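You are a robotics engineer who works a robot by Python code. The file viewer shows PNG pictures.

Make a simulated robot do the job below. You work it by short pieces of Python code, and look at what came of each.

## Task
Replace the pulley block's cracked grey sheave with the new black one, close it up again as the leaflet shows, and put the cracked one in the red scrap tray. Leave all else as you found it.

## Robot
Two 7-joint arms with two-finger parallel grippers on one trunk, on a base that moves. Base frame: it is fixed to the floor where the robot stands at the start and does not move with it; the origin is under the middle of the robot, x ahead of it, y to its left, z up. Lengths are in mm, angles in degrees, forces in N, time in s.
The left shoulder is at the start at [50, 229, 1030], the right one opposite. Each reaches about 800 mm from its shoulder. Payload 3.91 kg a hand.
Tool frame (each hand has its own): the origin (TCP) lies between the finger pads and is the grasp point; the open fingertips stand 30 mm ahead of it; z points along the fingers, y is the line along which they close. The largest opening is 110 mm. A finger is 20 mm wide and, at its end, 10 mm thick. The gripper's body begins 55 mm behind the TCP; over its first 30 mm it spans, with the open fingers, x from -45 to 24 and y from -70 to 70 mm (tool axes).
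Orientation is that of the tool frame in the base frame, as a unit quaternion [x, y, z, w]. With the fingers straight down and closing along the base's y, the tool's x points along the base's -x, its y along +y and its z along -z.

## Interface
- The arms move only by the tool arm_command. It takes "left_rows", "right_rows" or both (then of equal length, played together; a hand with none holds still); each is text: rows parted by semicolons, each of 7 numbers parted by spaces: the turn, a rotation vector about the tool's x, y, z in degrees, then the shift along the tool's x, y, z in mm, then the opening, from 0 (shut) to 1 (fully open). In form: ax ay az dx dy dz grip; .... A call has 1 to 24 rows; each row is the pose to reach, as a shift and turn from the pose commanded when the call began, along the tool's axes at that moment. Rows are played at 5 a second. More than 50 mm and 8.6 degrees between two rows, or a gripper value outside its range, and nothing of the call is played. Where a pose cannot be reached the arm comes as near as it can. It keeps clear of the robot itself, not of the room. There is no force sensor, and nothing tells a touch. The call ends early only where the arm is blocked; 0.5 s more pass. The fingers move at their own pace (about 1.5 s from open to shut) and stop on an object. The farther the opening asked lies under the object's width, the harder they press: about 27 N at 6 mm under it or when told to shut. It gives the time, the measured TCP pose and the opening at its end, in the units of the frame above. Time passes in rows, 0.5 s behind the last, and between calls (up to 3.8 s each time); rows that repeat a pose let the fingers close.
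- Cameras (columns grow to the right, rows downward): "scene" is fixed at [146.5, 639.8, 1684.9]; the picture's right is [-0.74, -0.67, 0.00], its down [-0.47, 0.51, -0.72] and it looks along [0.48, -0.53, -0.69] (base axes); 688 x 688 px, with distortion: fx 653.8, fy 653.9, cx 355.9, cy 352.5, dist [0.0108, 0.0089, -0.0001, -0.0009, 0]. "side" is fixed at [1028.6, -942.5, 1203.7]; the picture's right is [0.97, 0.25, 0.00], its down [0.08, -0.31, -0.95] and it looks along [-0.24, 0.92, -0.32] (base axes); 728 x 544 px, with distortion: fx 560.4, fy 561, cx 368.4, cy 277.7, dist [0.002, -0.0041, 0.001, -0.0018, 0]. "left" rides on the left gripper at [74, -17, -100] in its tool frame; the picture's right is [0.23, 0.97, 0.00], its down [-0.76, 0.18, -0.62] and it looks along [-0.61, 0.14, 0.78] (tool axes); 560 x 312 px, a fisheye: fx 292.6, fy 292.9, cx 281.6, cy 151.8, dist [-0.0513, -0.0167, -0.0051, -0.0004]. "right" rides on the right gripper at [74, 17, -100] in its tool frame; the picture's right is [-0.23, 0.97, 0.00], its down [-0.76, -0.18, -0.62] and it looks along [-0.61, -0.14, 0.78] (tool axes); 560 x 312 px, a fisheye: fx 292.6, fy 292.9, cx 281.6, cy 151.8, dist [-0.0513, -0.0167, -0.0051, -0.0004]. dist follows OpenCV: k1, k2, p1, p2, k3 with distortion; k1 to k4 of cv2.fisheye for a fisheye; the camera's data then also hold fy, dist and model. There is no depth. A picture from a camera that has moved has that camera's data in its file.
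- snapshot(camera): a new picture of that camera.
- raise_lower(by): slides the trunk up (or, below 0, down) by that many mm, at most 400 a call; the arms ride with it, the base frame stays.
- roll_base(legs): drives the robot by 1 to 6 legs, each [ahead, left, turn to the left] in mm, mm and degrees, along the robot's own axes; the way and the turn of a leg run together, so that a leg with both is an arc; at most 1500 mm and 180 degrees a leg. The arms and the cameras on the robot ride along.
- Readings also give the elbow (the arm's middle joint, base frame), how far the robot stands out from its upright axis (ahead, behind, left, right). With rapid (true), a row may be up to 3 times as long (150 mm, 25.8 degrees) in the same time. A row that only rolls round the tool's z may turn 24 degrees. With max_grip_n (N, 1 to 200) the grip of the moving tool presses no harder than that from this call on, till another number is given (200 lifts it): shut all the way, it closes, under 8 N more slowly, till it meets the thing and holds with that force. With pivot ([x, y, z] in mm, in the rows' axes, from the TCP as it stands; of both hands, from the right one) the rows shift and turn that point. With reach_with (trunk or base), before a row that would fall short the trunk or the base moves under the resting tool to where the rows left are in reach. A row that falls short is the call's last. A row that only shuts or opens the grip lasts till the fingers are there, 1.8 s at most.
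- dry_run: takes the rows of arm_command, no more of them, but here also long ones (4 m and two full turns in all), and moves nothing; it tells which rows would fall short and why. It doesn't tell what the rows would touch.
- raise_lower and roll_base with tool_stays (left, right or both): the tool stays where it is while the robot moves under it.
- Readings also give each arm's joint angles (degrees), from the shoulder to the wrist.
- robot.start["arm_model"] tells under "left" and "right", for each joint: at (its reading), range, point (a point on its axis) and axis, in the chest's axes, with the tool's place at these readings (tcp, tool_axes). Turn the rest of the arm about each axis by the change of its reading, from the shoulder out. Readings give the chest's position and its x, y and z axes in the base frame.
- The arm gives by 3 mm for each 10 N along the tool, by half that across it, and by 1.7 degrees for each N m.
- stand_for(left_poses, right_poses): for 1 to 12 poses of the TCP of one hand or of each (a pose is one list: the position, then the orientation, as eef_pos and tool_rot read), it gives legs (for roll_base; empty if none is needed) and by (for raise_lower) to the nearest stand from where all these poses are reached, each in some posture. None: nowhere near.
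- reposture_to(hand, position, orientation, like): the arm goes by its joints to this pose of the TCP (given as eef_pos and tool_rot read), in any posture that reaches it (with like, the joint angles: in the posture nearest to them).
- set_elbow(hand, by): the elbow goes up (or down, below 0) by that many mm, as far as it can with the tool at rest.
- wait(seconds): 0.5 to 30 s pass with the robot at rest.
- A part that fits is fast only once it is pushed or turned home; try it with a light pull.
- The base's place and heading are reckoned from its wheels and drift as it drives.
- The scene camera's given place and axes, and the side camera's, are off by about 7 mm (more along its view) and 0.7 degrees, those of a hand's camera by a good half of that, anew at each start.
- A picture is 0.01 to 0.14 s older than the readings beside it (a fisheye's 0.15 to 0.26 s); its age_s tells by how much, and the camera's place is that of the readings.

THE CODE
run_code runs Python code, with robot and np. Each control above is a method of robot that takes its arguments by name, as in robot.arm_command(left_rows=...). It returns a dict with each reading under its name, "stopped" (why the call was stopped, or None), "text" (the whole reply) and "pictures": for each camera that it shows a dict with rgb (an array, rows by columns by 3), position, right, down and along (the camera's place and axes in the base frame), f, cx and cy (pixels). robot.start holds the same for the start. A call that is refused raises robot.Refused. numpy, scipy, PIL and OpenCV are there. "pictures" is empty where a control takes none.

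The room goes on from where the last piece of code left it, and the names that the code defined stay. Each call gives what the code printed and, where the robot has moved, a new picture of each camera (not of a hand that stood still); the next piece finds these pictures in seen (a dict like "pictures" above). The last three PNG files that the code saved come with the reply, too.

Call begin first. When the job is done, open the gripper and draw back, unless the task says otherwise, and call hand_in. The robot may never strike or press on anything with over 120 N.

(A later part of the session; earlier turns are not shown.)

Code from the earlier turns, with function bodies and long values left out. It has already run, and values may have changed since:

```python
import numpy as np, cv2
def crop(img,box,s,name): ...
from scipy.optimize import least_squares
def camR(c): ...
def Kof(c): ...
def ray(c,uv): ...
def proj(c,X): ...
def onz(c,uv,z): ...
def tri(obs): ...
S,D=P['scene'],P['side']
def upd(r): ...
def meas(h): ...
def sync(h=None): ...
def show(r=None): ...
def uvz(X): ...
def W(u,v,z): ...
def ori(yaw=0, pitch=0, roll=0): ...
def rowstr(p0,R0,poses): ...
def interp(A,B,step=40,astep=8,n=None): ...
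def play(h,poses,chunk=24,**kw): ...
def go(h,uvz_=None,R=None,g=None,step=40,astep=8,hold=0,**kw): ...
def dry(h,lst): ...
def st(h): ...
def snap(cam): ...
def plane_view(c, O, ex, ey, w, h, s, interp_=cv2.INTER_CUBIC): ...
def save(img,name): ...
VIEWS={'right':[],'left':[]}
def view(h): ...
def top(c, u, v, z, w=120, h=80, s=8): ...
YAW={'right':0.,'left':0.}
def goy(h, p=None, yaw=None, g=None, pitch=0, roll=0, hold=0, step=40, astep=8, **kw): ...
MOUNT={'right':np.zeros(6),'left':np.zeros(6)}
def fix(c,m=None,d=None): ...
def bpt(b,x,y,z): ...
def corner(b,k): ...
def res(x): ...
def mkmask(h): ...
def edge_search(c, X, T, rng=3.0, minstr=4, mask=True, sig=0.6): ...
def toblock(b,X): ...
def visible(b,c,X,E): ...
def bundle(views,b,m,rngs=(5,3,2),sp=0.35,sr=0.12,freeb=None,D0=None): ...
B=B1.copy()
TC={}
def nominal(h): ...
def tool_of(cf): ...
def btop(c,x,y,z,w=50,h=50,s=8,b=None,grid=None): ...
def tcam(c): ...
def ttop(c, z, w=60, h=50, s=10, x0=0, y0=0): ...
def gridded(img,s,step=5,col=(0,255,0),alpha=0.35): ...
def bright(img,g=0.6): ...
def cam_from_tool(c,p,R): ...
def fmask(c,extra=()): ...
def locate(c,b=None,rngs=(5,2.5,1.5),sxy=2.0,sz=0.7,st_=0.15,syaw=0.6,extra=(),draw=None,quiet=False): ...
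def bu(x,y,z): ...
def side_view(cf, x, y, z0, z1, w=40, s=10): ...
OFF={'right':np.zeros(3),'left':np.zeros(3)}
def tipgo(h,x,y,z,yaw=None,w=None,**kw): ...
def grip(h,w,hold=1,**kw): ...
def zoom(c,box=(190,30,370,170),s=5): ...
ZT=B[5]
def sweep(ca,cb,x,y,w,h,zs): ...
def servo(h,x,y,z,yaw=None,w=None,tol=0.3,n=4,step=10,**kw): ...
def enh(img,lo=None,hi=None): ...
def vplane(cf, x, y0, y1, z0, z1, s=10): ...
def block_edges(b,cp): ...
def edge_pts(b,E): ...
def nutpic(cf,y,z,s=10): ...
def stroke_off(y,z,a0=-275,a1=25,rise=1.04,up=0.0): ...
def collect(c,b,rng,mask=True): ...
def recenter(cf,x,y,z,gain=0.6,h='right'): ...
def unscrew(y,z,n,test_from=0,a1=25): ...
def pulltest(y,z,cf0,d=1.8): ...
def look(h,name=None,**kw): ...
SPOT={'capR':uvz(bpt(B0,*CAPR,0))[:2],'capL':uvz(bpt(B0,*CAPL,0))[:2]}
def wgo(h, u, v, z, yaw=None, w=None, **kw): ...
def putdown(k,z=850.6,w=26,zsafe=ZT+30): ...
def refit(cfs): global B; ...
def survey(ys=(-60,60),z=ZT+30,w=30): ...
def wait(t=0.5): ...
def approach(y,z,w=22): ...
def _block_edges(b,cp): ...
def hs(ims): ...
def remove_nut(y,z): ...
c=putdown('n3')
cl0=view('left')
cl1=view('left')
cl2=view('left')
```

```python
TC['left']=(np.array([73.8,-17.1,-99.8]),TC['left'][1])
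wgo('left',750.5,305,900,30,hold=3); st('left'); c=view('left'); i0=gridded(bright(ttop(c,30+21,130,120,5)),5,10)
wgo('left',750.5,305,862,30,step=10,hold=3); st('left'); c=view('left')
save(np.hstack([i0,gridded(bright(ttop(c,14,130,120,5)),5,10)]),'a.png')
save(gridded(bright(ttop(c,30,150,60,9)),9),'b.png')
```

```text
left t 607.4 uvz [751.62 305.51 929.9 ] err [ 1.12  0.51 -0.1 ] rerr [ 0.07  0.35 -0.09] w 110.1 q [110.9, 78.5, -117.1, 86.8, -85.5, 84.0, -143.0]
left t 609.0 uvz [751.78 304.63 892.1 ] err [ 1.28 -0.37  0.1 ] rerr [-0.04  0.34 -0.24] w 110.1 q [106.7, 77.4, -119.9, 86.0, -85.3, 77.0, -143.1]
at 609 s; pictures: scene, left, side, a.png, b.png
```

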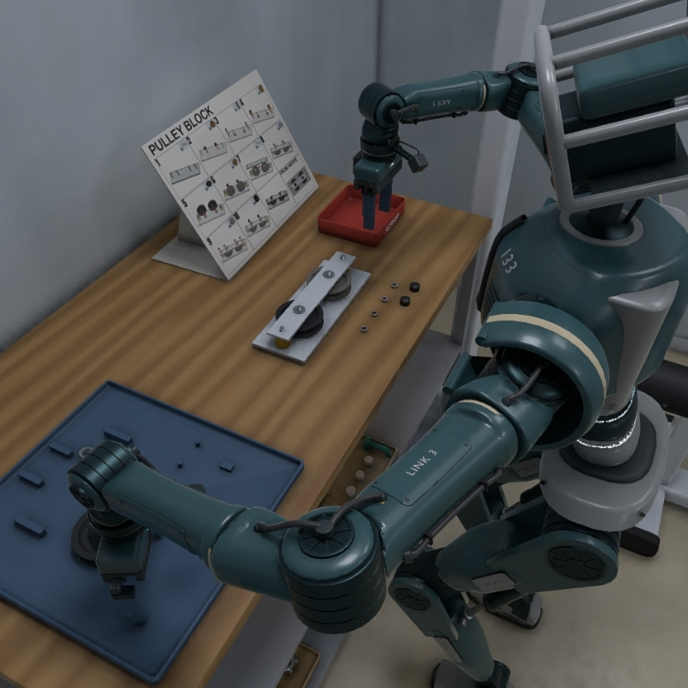

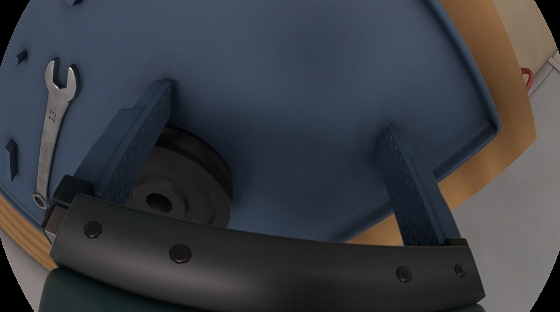

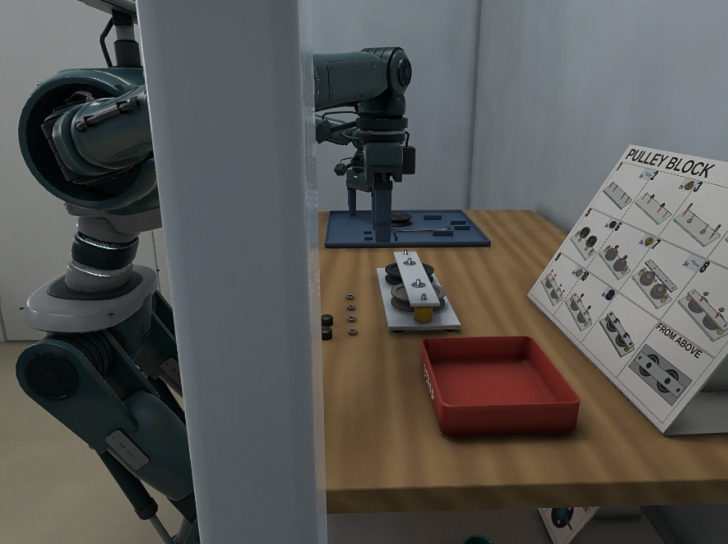

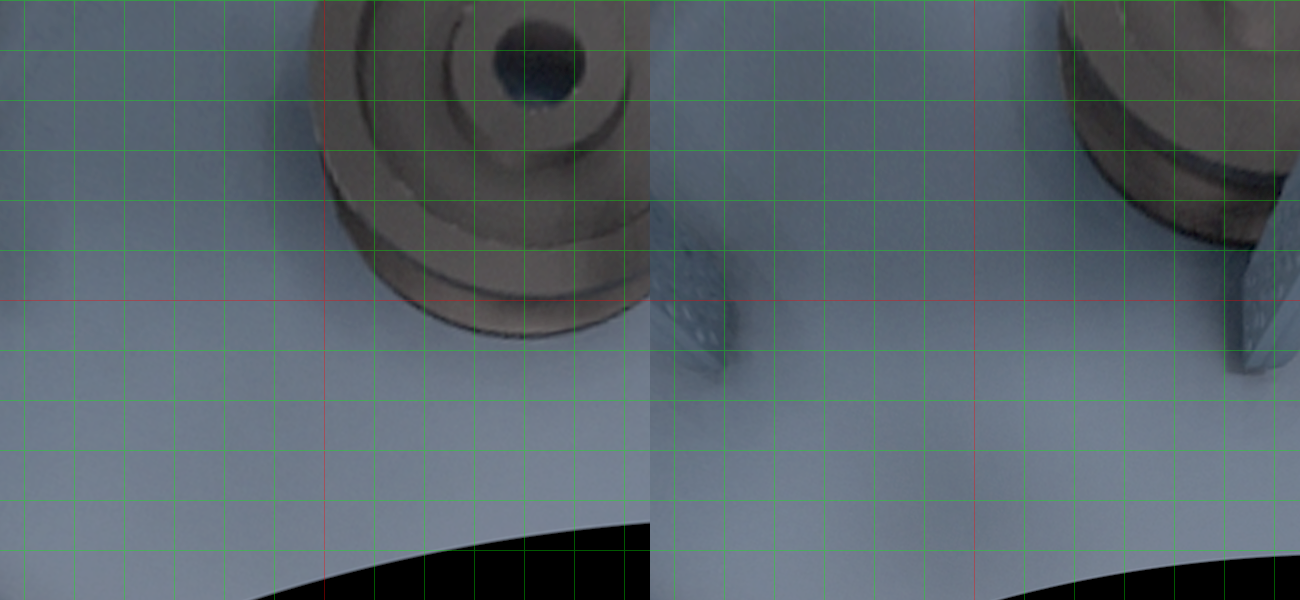

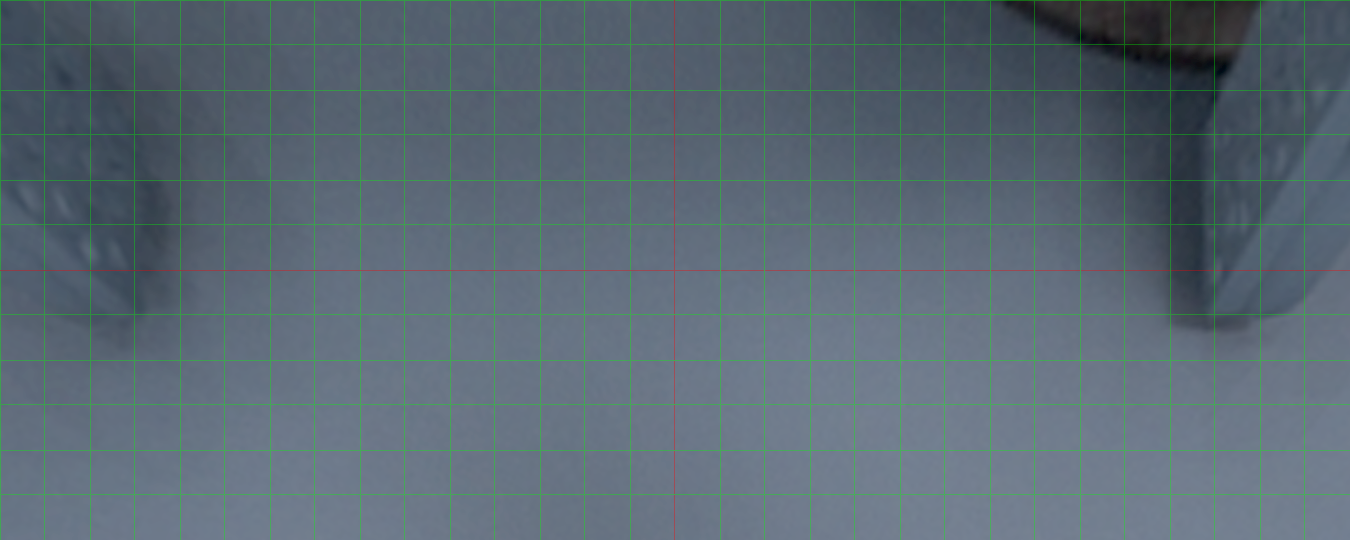

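```python
ca,cb=VIEWS['left'][-2:]
wgo('left',750.5,305,930,30,step=15); wgo('left',790,290,965,30,hold=4); st('left'); c=view('left'); s_=snap('scene')
save(np.hstack([gridded(bright(top(k,800,290,874,200,200,2.3)),2.3,10) for k in (ca,cb,c)]),'a.png')
save(np.hstack([gridded(bright(top(k,790,290,874,220,220,3)),3,10) for k in (S,s_)]),'b.png')
```

```text
left t 611.7 uvz [791.16 290.77 993.3 ] err [ 1.16  0.77 -1.7 ] rerr [-0.04  0.34 -0.24] w 110.1 q [114.6, 69.9, -114.7, 78.8, -81.6, 90.6, -143.1]
at 612 s; pictures: scene, left, side, a.png, b.png
```

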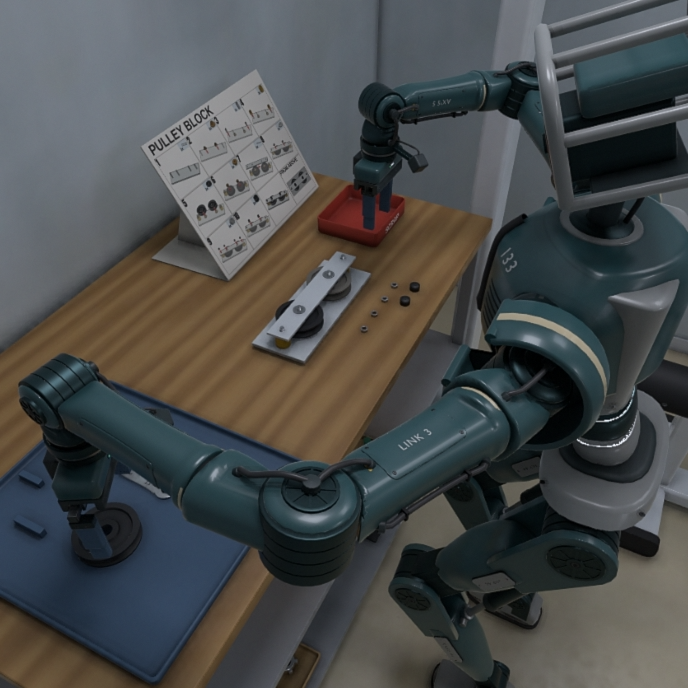

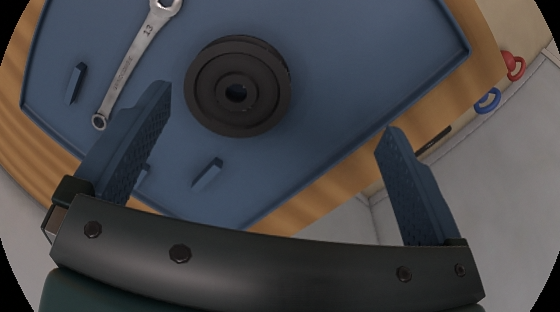

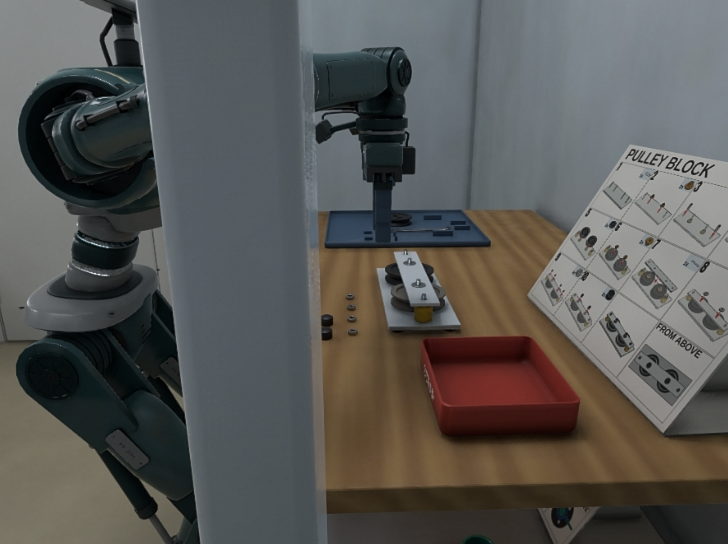

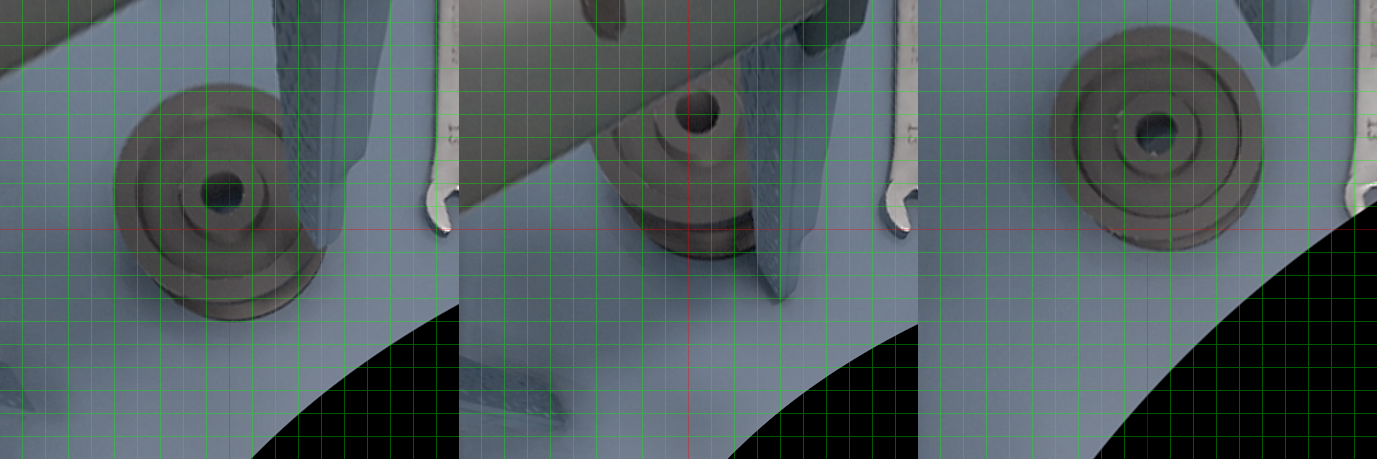

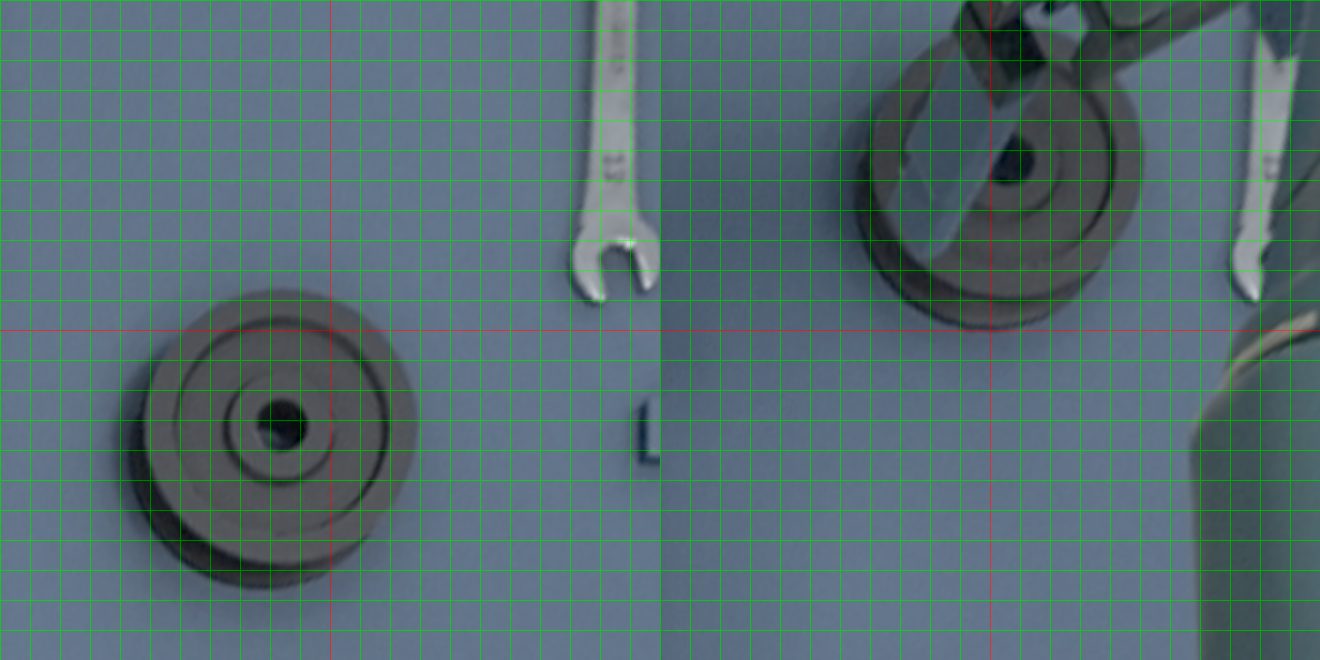

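```python
tc0=tcam(cb)
pts_seen=np.array([[5,59,30],[5.3,-59.7,30],[-15.3,-59.4,30]]); pts_true=np.array([[9.7,55.6,30],[9.7,-55.6,30],[-9.7,-55.6,30]])
uvs=proj(tc0,pts_seen)
def f(m):
    MOUNT['left']=m.copy(); return np.r_[(proj(tcam(cb),pts_true)-uvs).ravel()/0.7,m[:3]/5,m[3:]/0.4]
s=least_squares(f,np.zeros(6)); MOUNT['left']=s.x.copy(); print(s.x,s.fun)
save(np.hstack([gridded(bright(top(fix(k),750,305,876,110,110,4)),4,5) for k in (cl0,cl1,cl2)]),'b.png')
wgo('left',838,282,905,30,step=20,hold=5); st('left'); c=view('left')
save(np.hstack([gridded(bright(ttop(c,30+905-876,130,120,5)),5,10),gridded(bright(top(fix(c),838,282,876,120,120,5)),5,10)]),'a.png')
```

```text
[ 1.43 -4.81  6.21  0.05 -0.   -0.09] [-0.1  -0.21  0.46  0.08 -0.35  0.08  0.29 -0.96  1.24  0.13 -0.   -0.22]
left t 613.6 uvz [839.07 281.38 933.5 ] err [ 1.07 -0.62 -1.5 ] rerr [-0.04  0.34 -0.24] w 110.1 q [103.5, 60.4, -114.6, 66.8, -78.7, 81.3, -146.0]
at 614 s; pictures: scene, left, side, b.png, a.png
```

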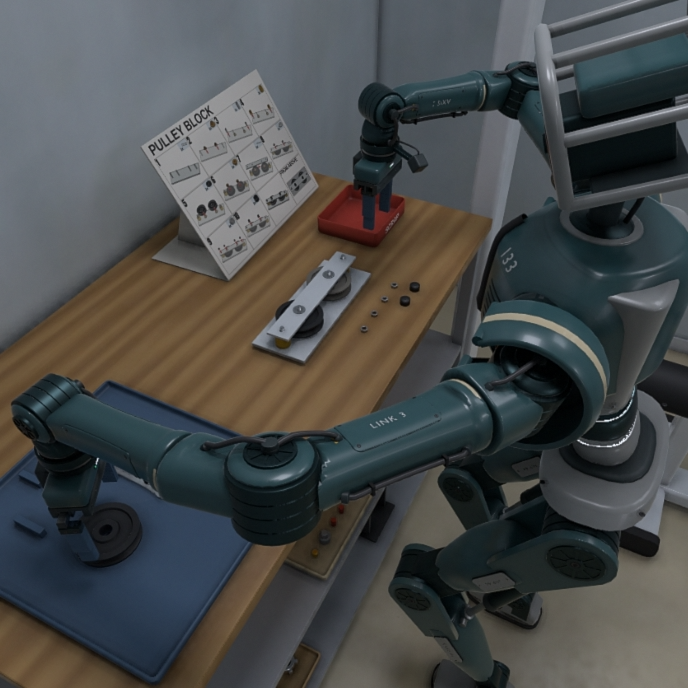

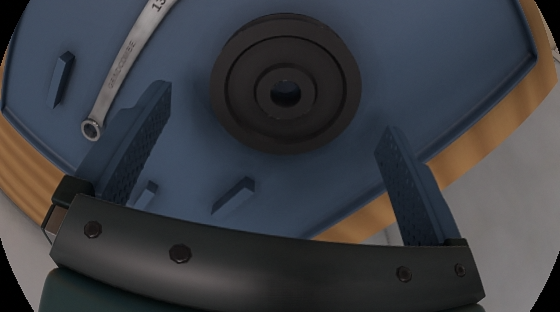

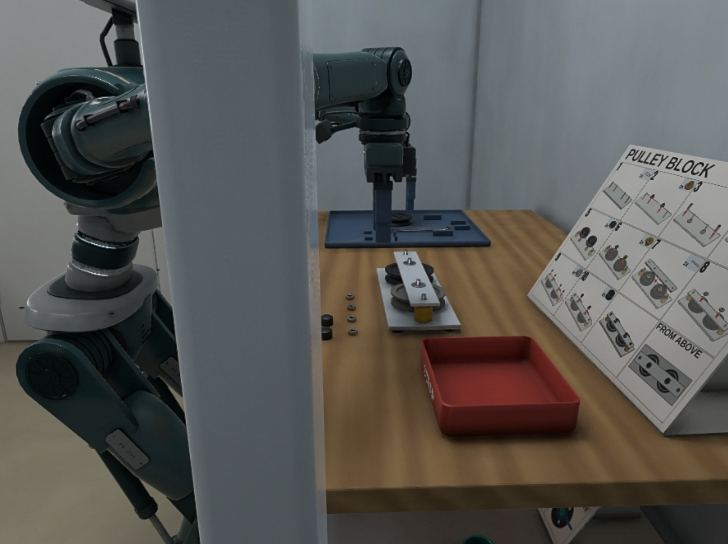

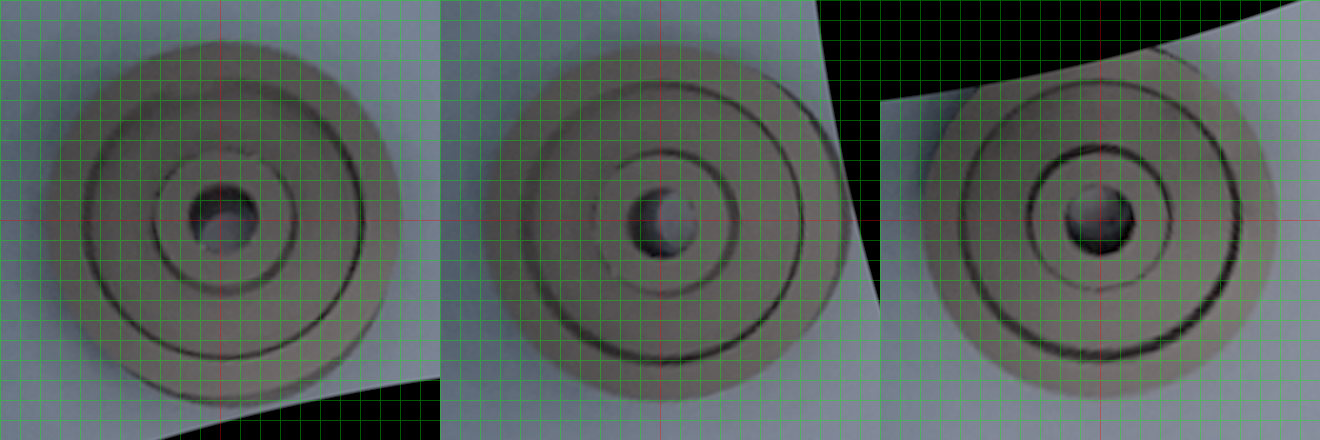

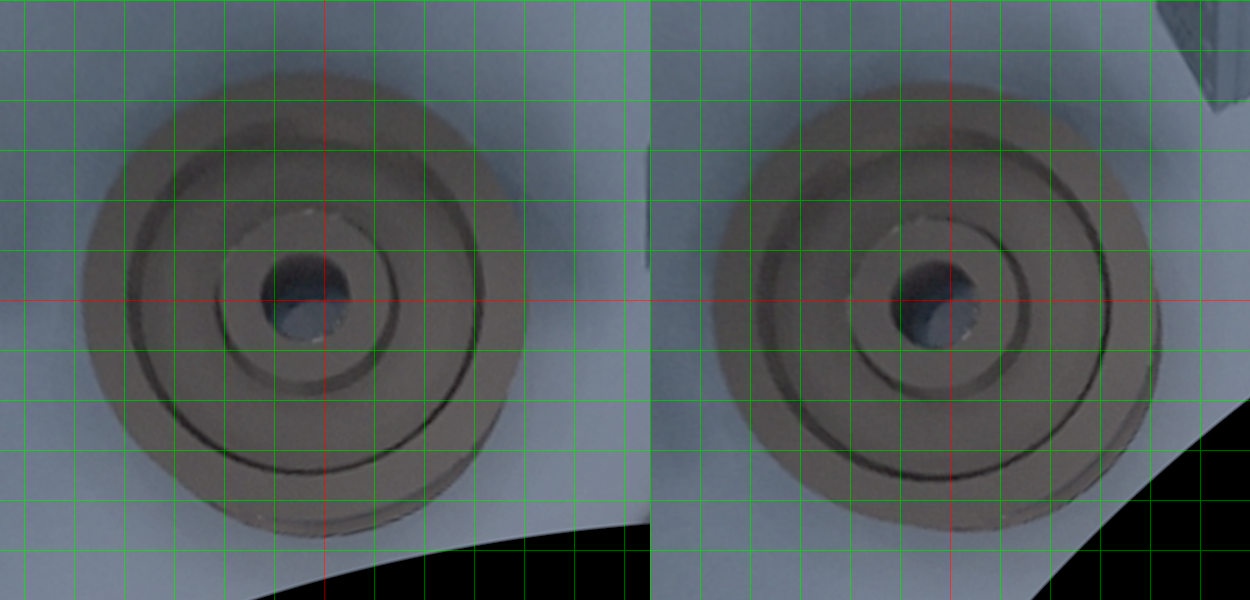

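```python
wgo('left',836.3,285.3,885,30,step=10,hold=2); c0=view('left')
wgo('left',836.3,285.3,859,30,step=8,hold=3); st('left'); c=view('left')
save(np.hstack([gridded(bright(ttop(c0,30+885-876,130,120,5)),5,10),gridded(bright(ttop(c,30+859-876,130,120,5)),5,10)]),'a.png')
```

```text
left t 616.2 uvz [836.03 286.24 887.4 ] err [-0.27  0.94 -1.6 ] rerr [-0.04  0.34 -0.24] w 110.1 q [97.9, 60.4, -114.7, 65.8, -78.8, 75.7, -147.0]
at 616 s; pictures: scene, left, side, a.png
```

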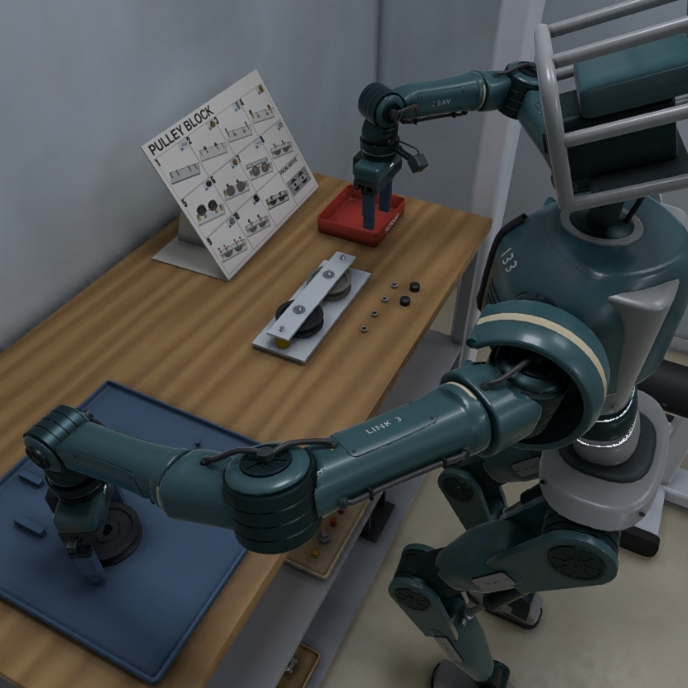

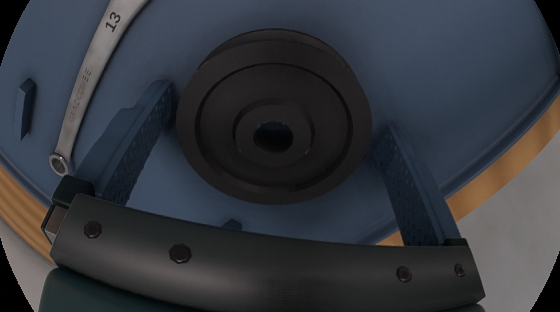

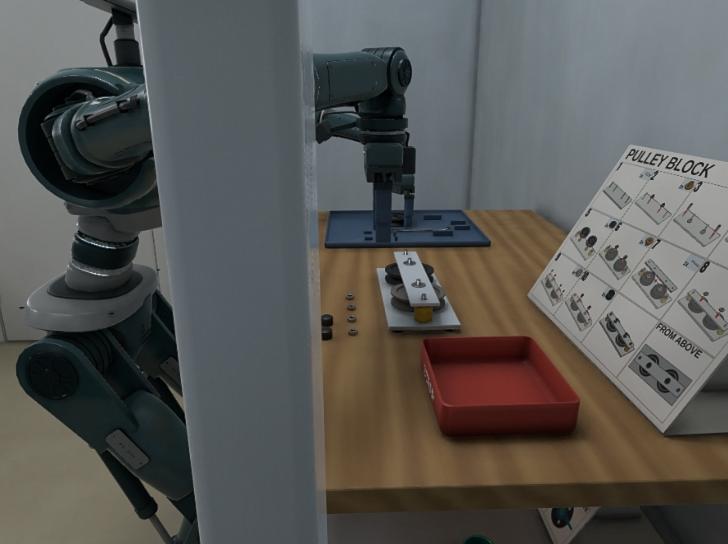

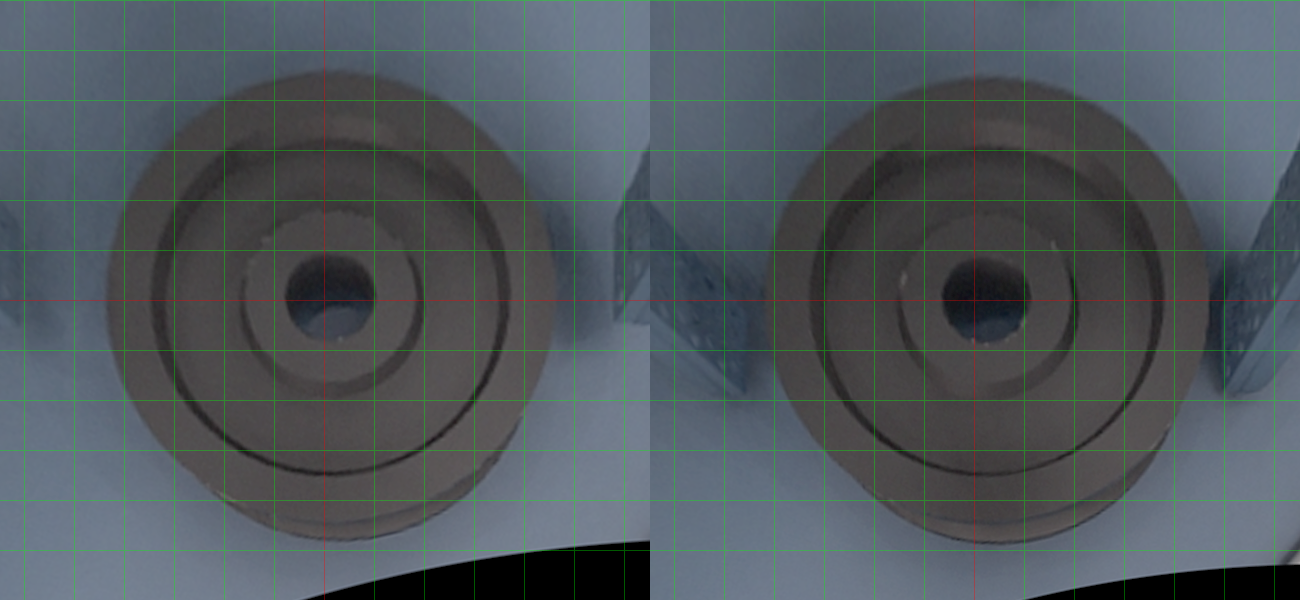

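```python
wgo('left',837.3,283.6,856.5,30,step=2,hold=2); st('left')
grip('left',0,hold=2); st('left')
wgo('left',837.3,283.6,870,30,step=4); wgo('left',837.3,283.6,925,30,step=15,hold=2); st('left'); c=view('left')
save(gridded(bright(ttop(c,10.5,130,120,5)),5,10),'a.png')
dry('left',[((700,-150,955),ori(30)),((700,-150,882),ori(30))])
```

```text
left t 617.1 uvz [836.76 284.15 885.9 ] err [-0.54  0.55 -0.6 ] rerr [-0.15  0.33 -0.24] w 109.8 q [97.5, 60.1, -114.7, 65.7, -78.7, 75.4, -146.9]
left t 618.3 uvz [836.93 283.68 885.9 ] err [-0.37  0.08 -0.6 ] rerr [-0.15  0.33 -0.09] w 88.0 q [97.5, 60.2, -114.6, 65.8, -78.7, 75.3, -146.9]
left t 620.8 uvz [837.49 286.96 955.  ] err [0.19 3.36 0.  ] rerr [-0.15  0.33 -0.09] w 88.0 q [107.8, 60.7, -116.6, 66.8, -77.5, 83.8, -146.8]
every row is in reach
at 621 s; pictures: scene, left, side, a.png
```

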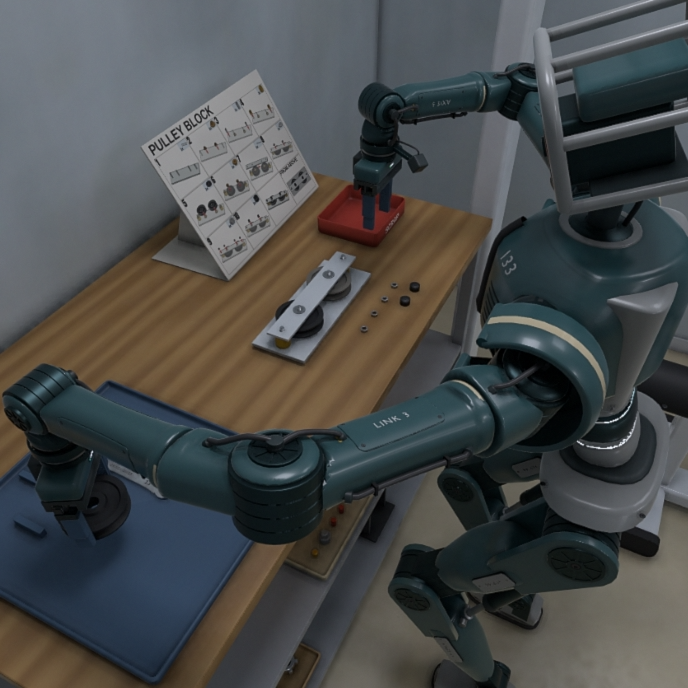

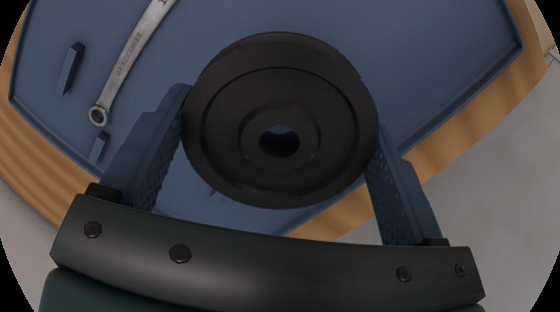

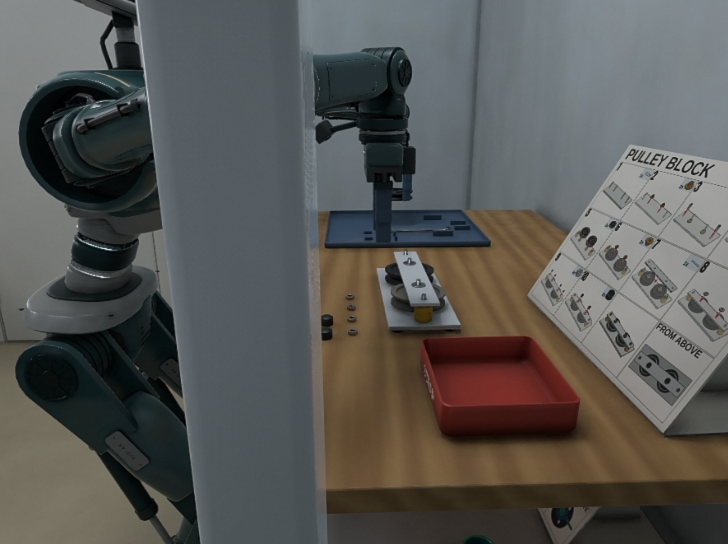

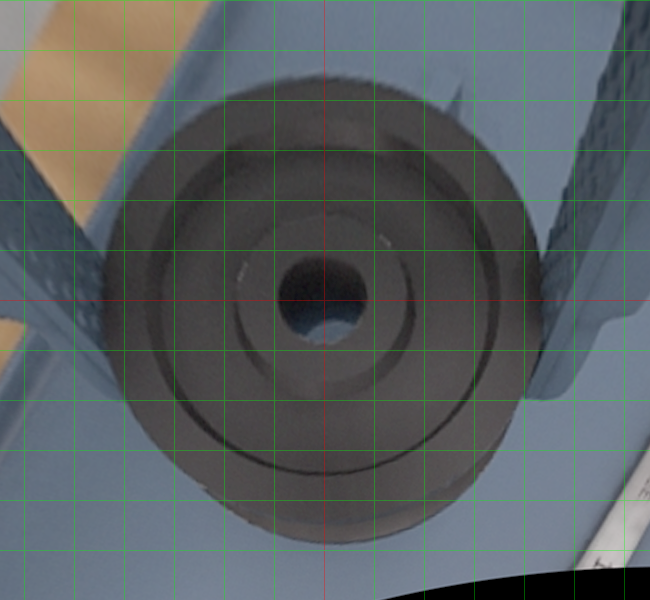

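```python
SPOT['new']=np.array([700.,-150.])
wgo('left',720,50,925,30,step=30); wgo('left',700,-150,925,15,step=30); wgo('left',700,-150,862,step=15,hold=3); st('left')
for z in (857,855,853.5,852,850.5):
    wgo('left',700,-150,z,step=2,hold=1); st('left')
    if meas('left')[0][2]-30-z>2.0: break
```

```text
left t 626.6 uvz [ 699.62 -149.25  890.6 ] err [-0.38  0.75 -1.4 ] rerr [ 0.23 -0.   -0.07] w 88.0 q [101.8, 23.5, -112.6, 112.7, -86.5, 69.7, -78.6]
left t 627.6 uvz [ 699.96 -149.87  885.3 ] err [-0.04  0.13 -1.7 ] rerr [ 0.23 -0.   -0.07] w 88.0 q [101.3, 23.4, -113.0, 112.5, -87.1, 69.3, -78.5]
left t 628.1 uvz [ 700.94 -149.74  881.9 ] err [ 0.94  0.26 -3.1 ] rerr [ 0.23 -0.   -0.07] w 88.0 q [101.0, 23.3, -113.2, 112.4, -87.4, 69.1, -78.5]
left t 628.6 uvz [ 700.39 -149.48  881.4 ] err [ 0.39  0.52 -2.1 ] rerr [ 0.23 -0.   -0.07] w 88.0 q [100.8, 23.2, -113.3, 112.4, -87.6, 69.0, -78.4]
left t 629.3 uvz [ 699.03 -149.49  881.4 ] err [-0.97  0.51 -0.6 ] rerr [ 0.23 -0.   -0.07] w 88.0 q [100.8, 23.3, -113.3, 112.6, -87.8, 68.9, -78.2]
left t 629.8 uvz [ 699.79 -150.45  879.6 ] err [-0.21 -0.45 -0.9 ] rerr [ 0.12  0.11 -0.07] w 88.0 q [100.6, 23.4, -113.4, 112.6, -87.9, 68.8, -78.3]
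at 630 s; pictures: scene, left, side
```

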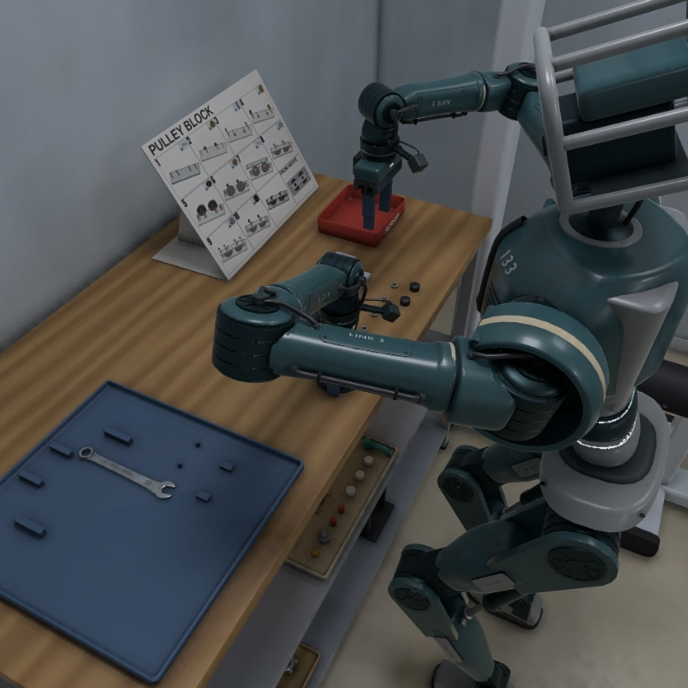

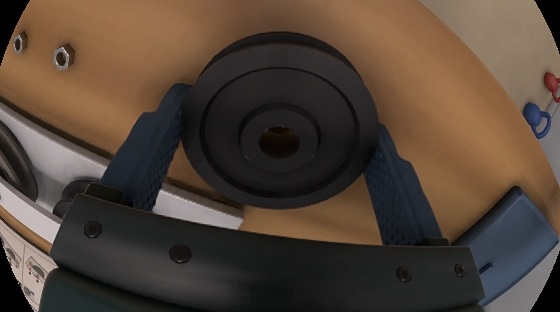

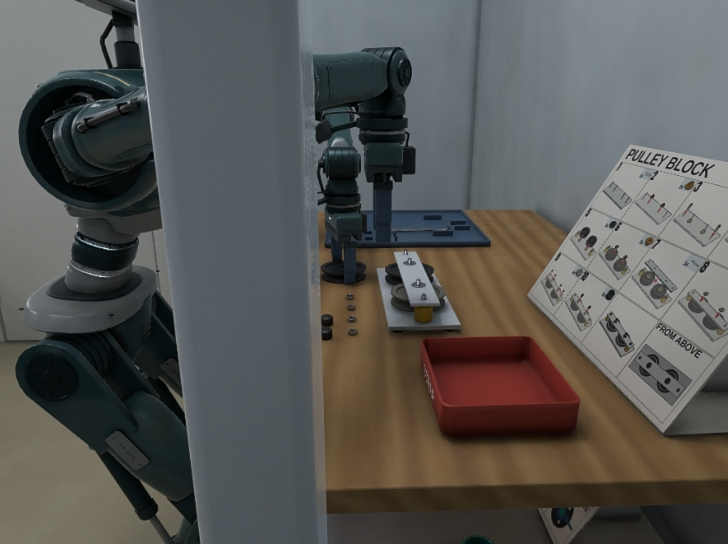

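```python
grip('left',110,hold=2); wgo('left',700,-150,900,step=10); wgo('left',720,-150,950,hold=1)
wgo('right',700,-560,1020,0)
n0=len(VIEWS['left'])
for p,y,pi,ro in (((810,-220,970),0,0,0),((820,-220,965),60,0,0),((820,-220,965),130,0,0),((820,-220,965),190,0,0),((820,-200,965),250,0,0),((800,-260,1030),0,0,0),((815,-200,965),0,22,0),((815,-190,965),0,0,-20)):
    goy('left',p,y,pitch=pi,roll=ro,hold=4); view('left')
goy('left',(760,0,1030),0); goy('left',(740,130,1080),0)
VL=VIEWS['left'][n0:]
ims=[c['rgb'] for c in VL]
save(np.vstack([np.hstack(ims[i:i+2]) for i in (0,2,4,6)]),'a.png')
fb=np.zeros(11); fb[:3]=1
BL,ml,DL,rr=bundle(VL,B,MOUNT['left'],rngs=(5,3,2),sp=0.7,freeb=fb)
print(DL,[np.median(abs(r)).round(2) for r in rr])
```

```text
b [ 823.19 -283.78    0.82  280.58   44.13  896.53    0.01   -0.03  290.12  109.9   862.06] m [ 1.27 -5.53  4.65 -0.21 -0.08  0.18] med 0.114 897
b [ 823.22 -283.83    0.8   280.58   44.13  896.53    0.01   -0.03  290.12  109.9   862.06] m [ 1.24 -5.55  4.7  -0.21 -0.08  0.19] med 0.122 890
b [ 823.22 -283.83    0.8   280.58   44.13  896.53    0.01   -0.03  290.12  109.9   862.06] m [ 1.23 -5.54  4.7  -0.21 -0.08  0.19] med 0.121 891
sd [0.43 0.33 0.28 0.   0.   0.   0.   0.   0.   0.   0.   0.54 0.38 0.33 0.08 0.18 0.21]
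[[ 0.07  0.27  0.09  0.04 -0.07  0.01]
 [-0.31 -0.26 -0.36 -0.   -0.11  0.04]
 [ 0.39  0.35 -0.31  0.06 -0.1   0.01]
 [-0.59 -0.23  0.15  0.01 -0.04  0.01]
 [ 0.47  0.15  0.33  0.12 -0.19  0.05]
 [-0.18 -0.33 -0.24  0.01 -0.06 -0.05]
 [-0.05 -0.38 -0.26 -0.01 -0.   -0.01]
 [ 0.19  0.44  0.2   0.07 -0.09 -0.04]] [np.float64(0.13), np.float64(0.13), np.float64(0.06), np.float64(0.1), np.float64(0.15), np.float64(0.14), np.float64(0.1), np.float64(0.14)]
at 658 s; pictures: scene, right, left, side, a.png
```

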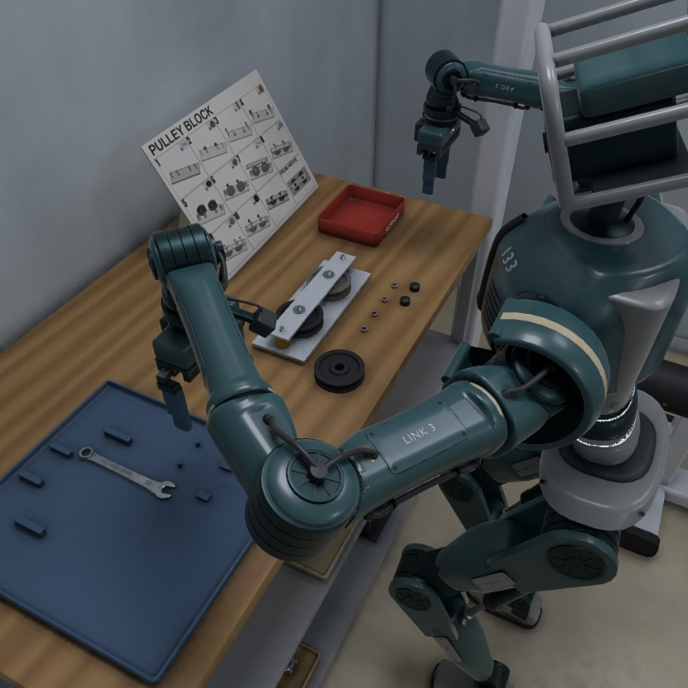

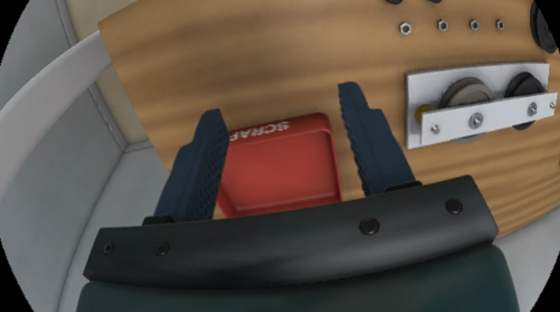

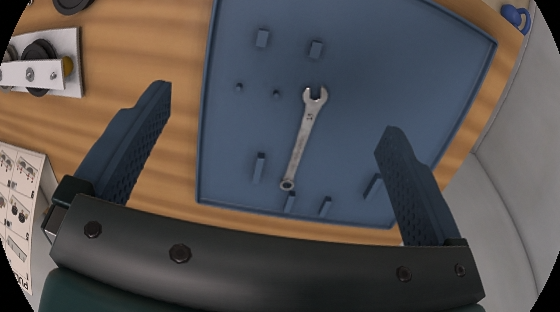

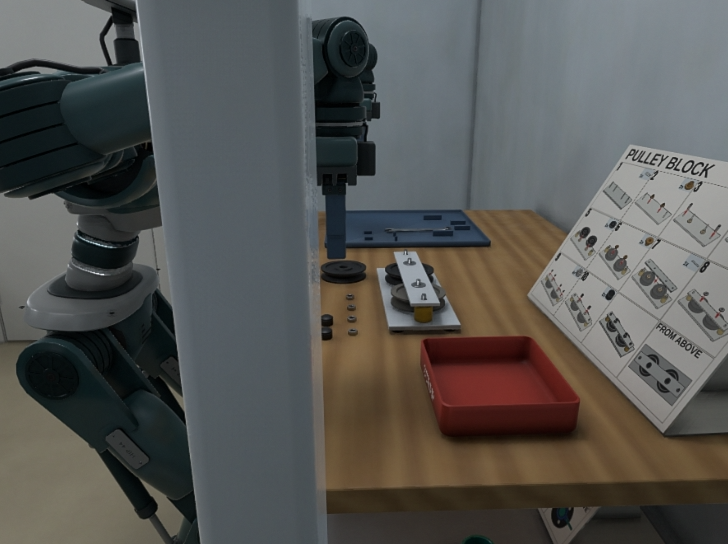

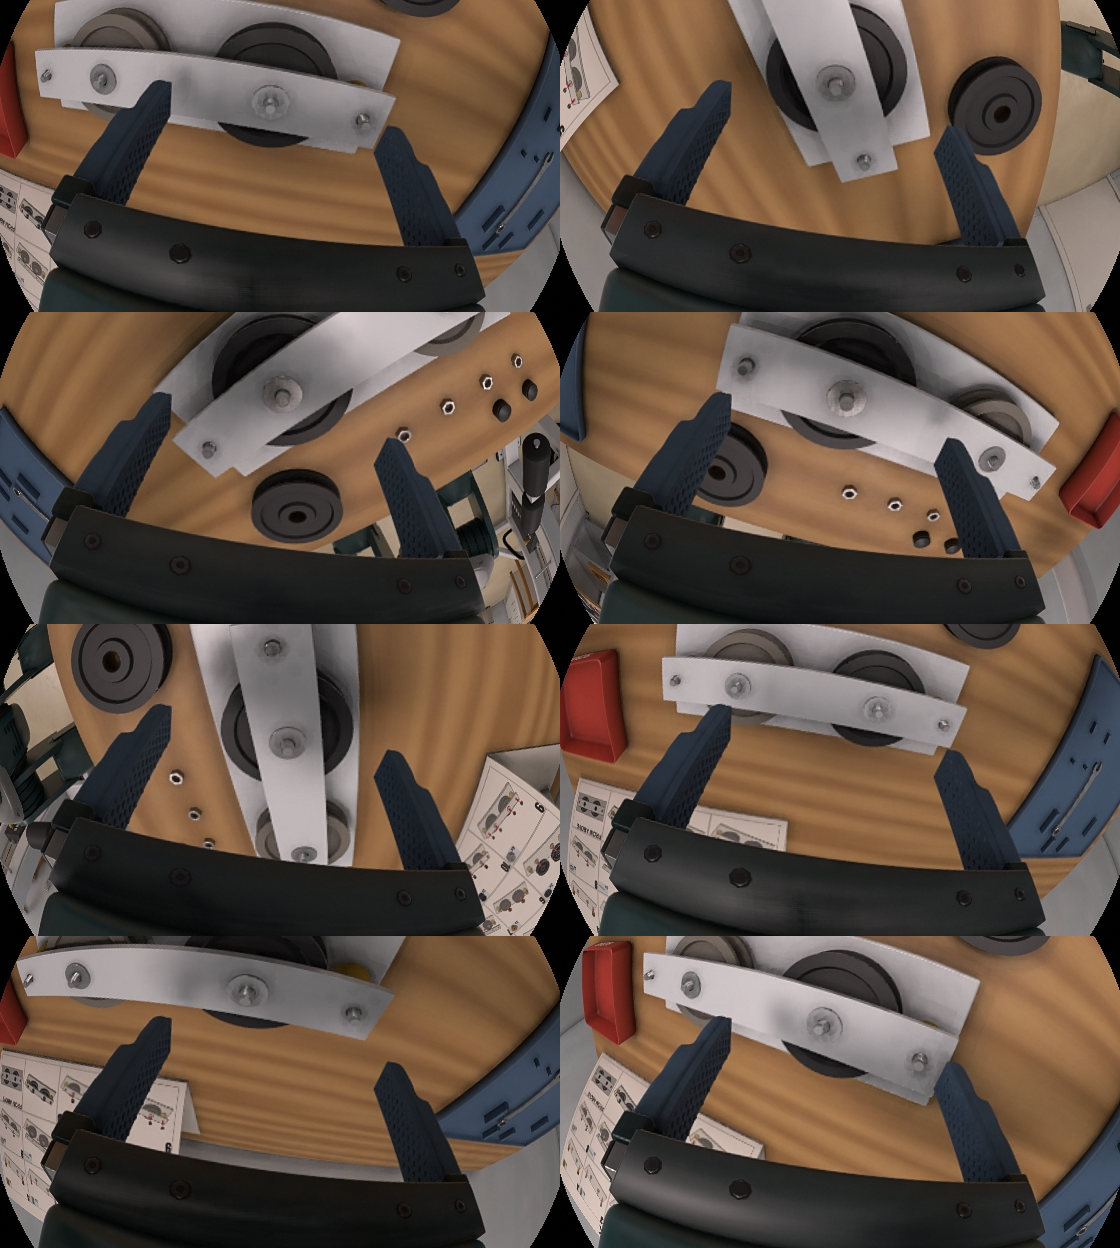

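```python
MOUNT['left']=ml.copy(); B[:3]=BL[:3]; OFF['right']=np.zeros(3)
tipgo('right',0,-60,ZT+50,0,w=58); cf=servo('right',0,0,ZT+25,0,tol=0.4,n=3)
save(np.hstack([gridded(enh(btop(cf,0,y,ZT+2,36,36,10)),10,step=2,alpha=.2) for y in (60,-60)]),'b.png')
goy('right',None,-90+B[2],hold=2)
tipgo('right',0,0,ZT+5,step=10,hold=3); cf=look('right',draw='a.png'); st('right')
```

```text
loc tip [  0.36  -0.04 922.24] yaw -0.41 tilt [0.32 0.07] off [ 0.2  -0.07  0.71] n 113 / 115 med 0.15 sd [0.2  0.43 0.12]
  loc tip [ -0.32  -0.21 921.26] yaw -0.45 tilt [0.37 0.09] off [-0.15 -0.29  0.44] n 114 / 117 med 0.16 sd [0.2  0.43 0.12]
  loc tip [  0.5    0.04 902.14] yaw -90.21 tilt [ 0.13 -0.05] off [0.79 0.03 1.32] n 88 / 90 med 0.10 sd [0.6  1.91 0.17]
right t 665.3 uvz [ 823.74 -283.74  932.7 ] err [0.88 0.05 1.88] rerr [-0.23  0.11 -0.05] w 57.6 q [94.5, 23.0, -98.7, 86.1, -85.4, 83.6, -28.4]
at 665 s; pictures: scene, right, side, b.png, a.png
```

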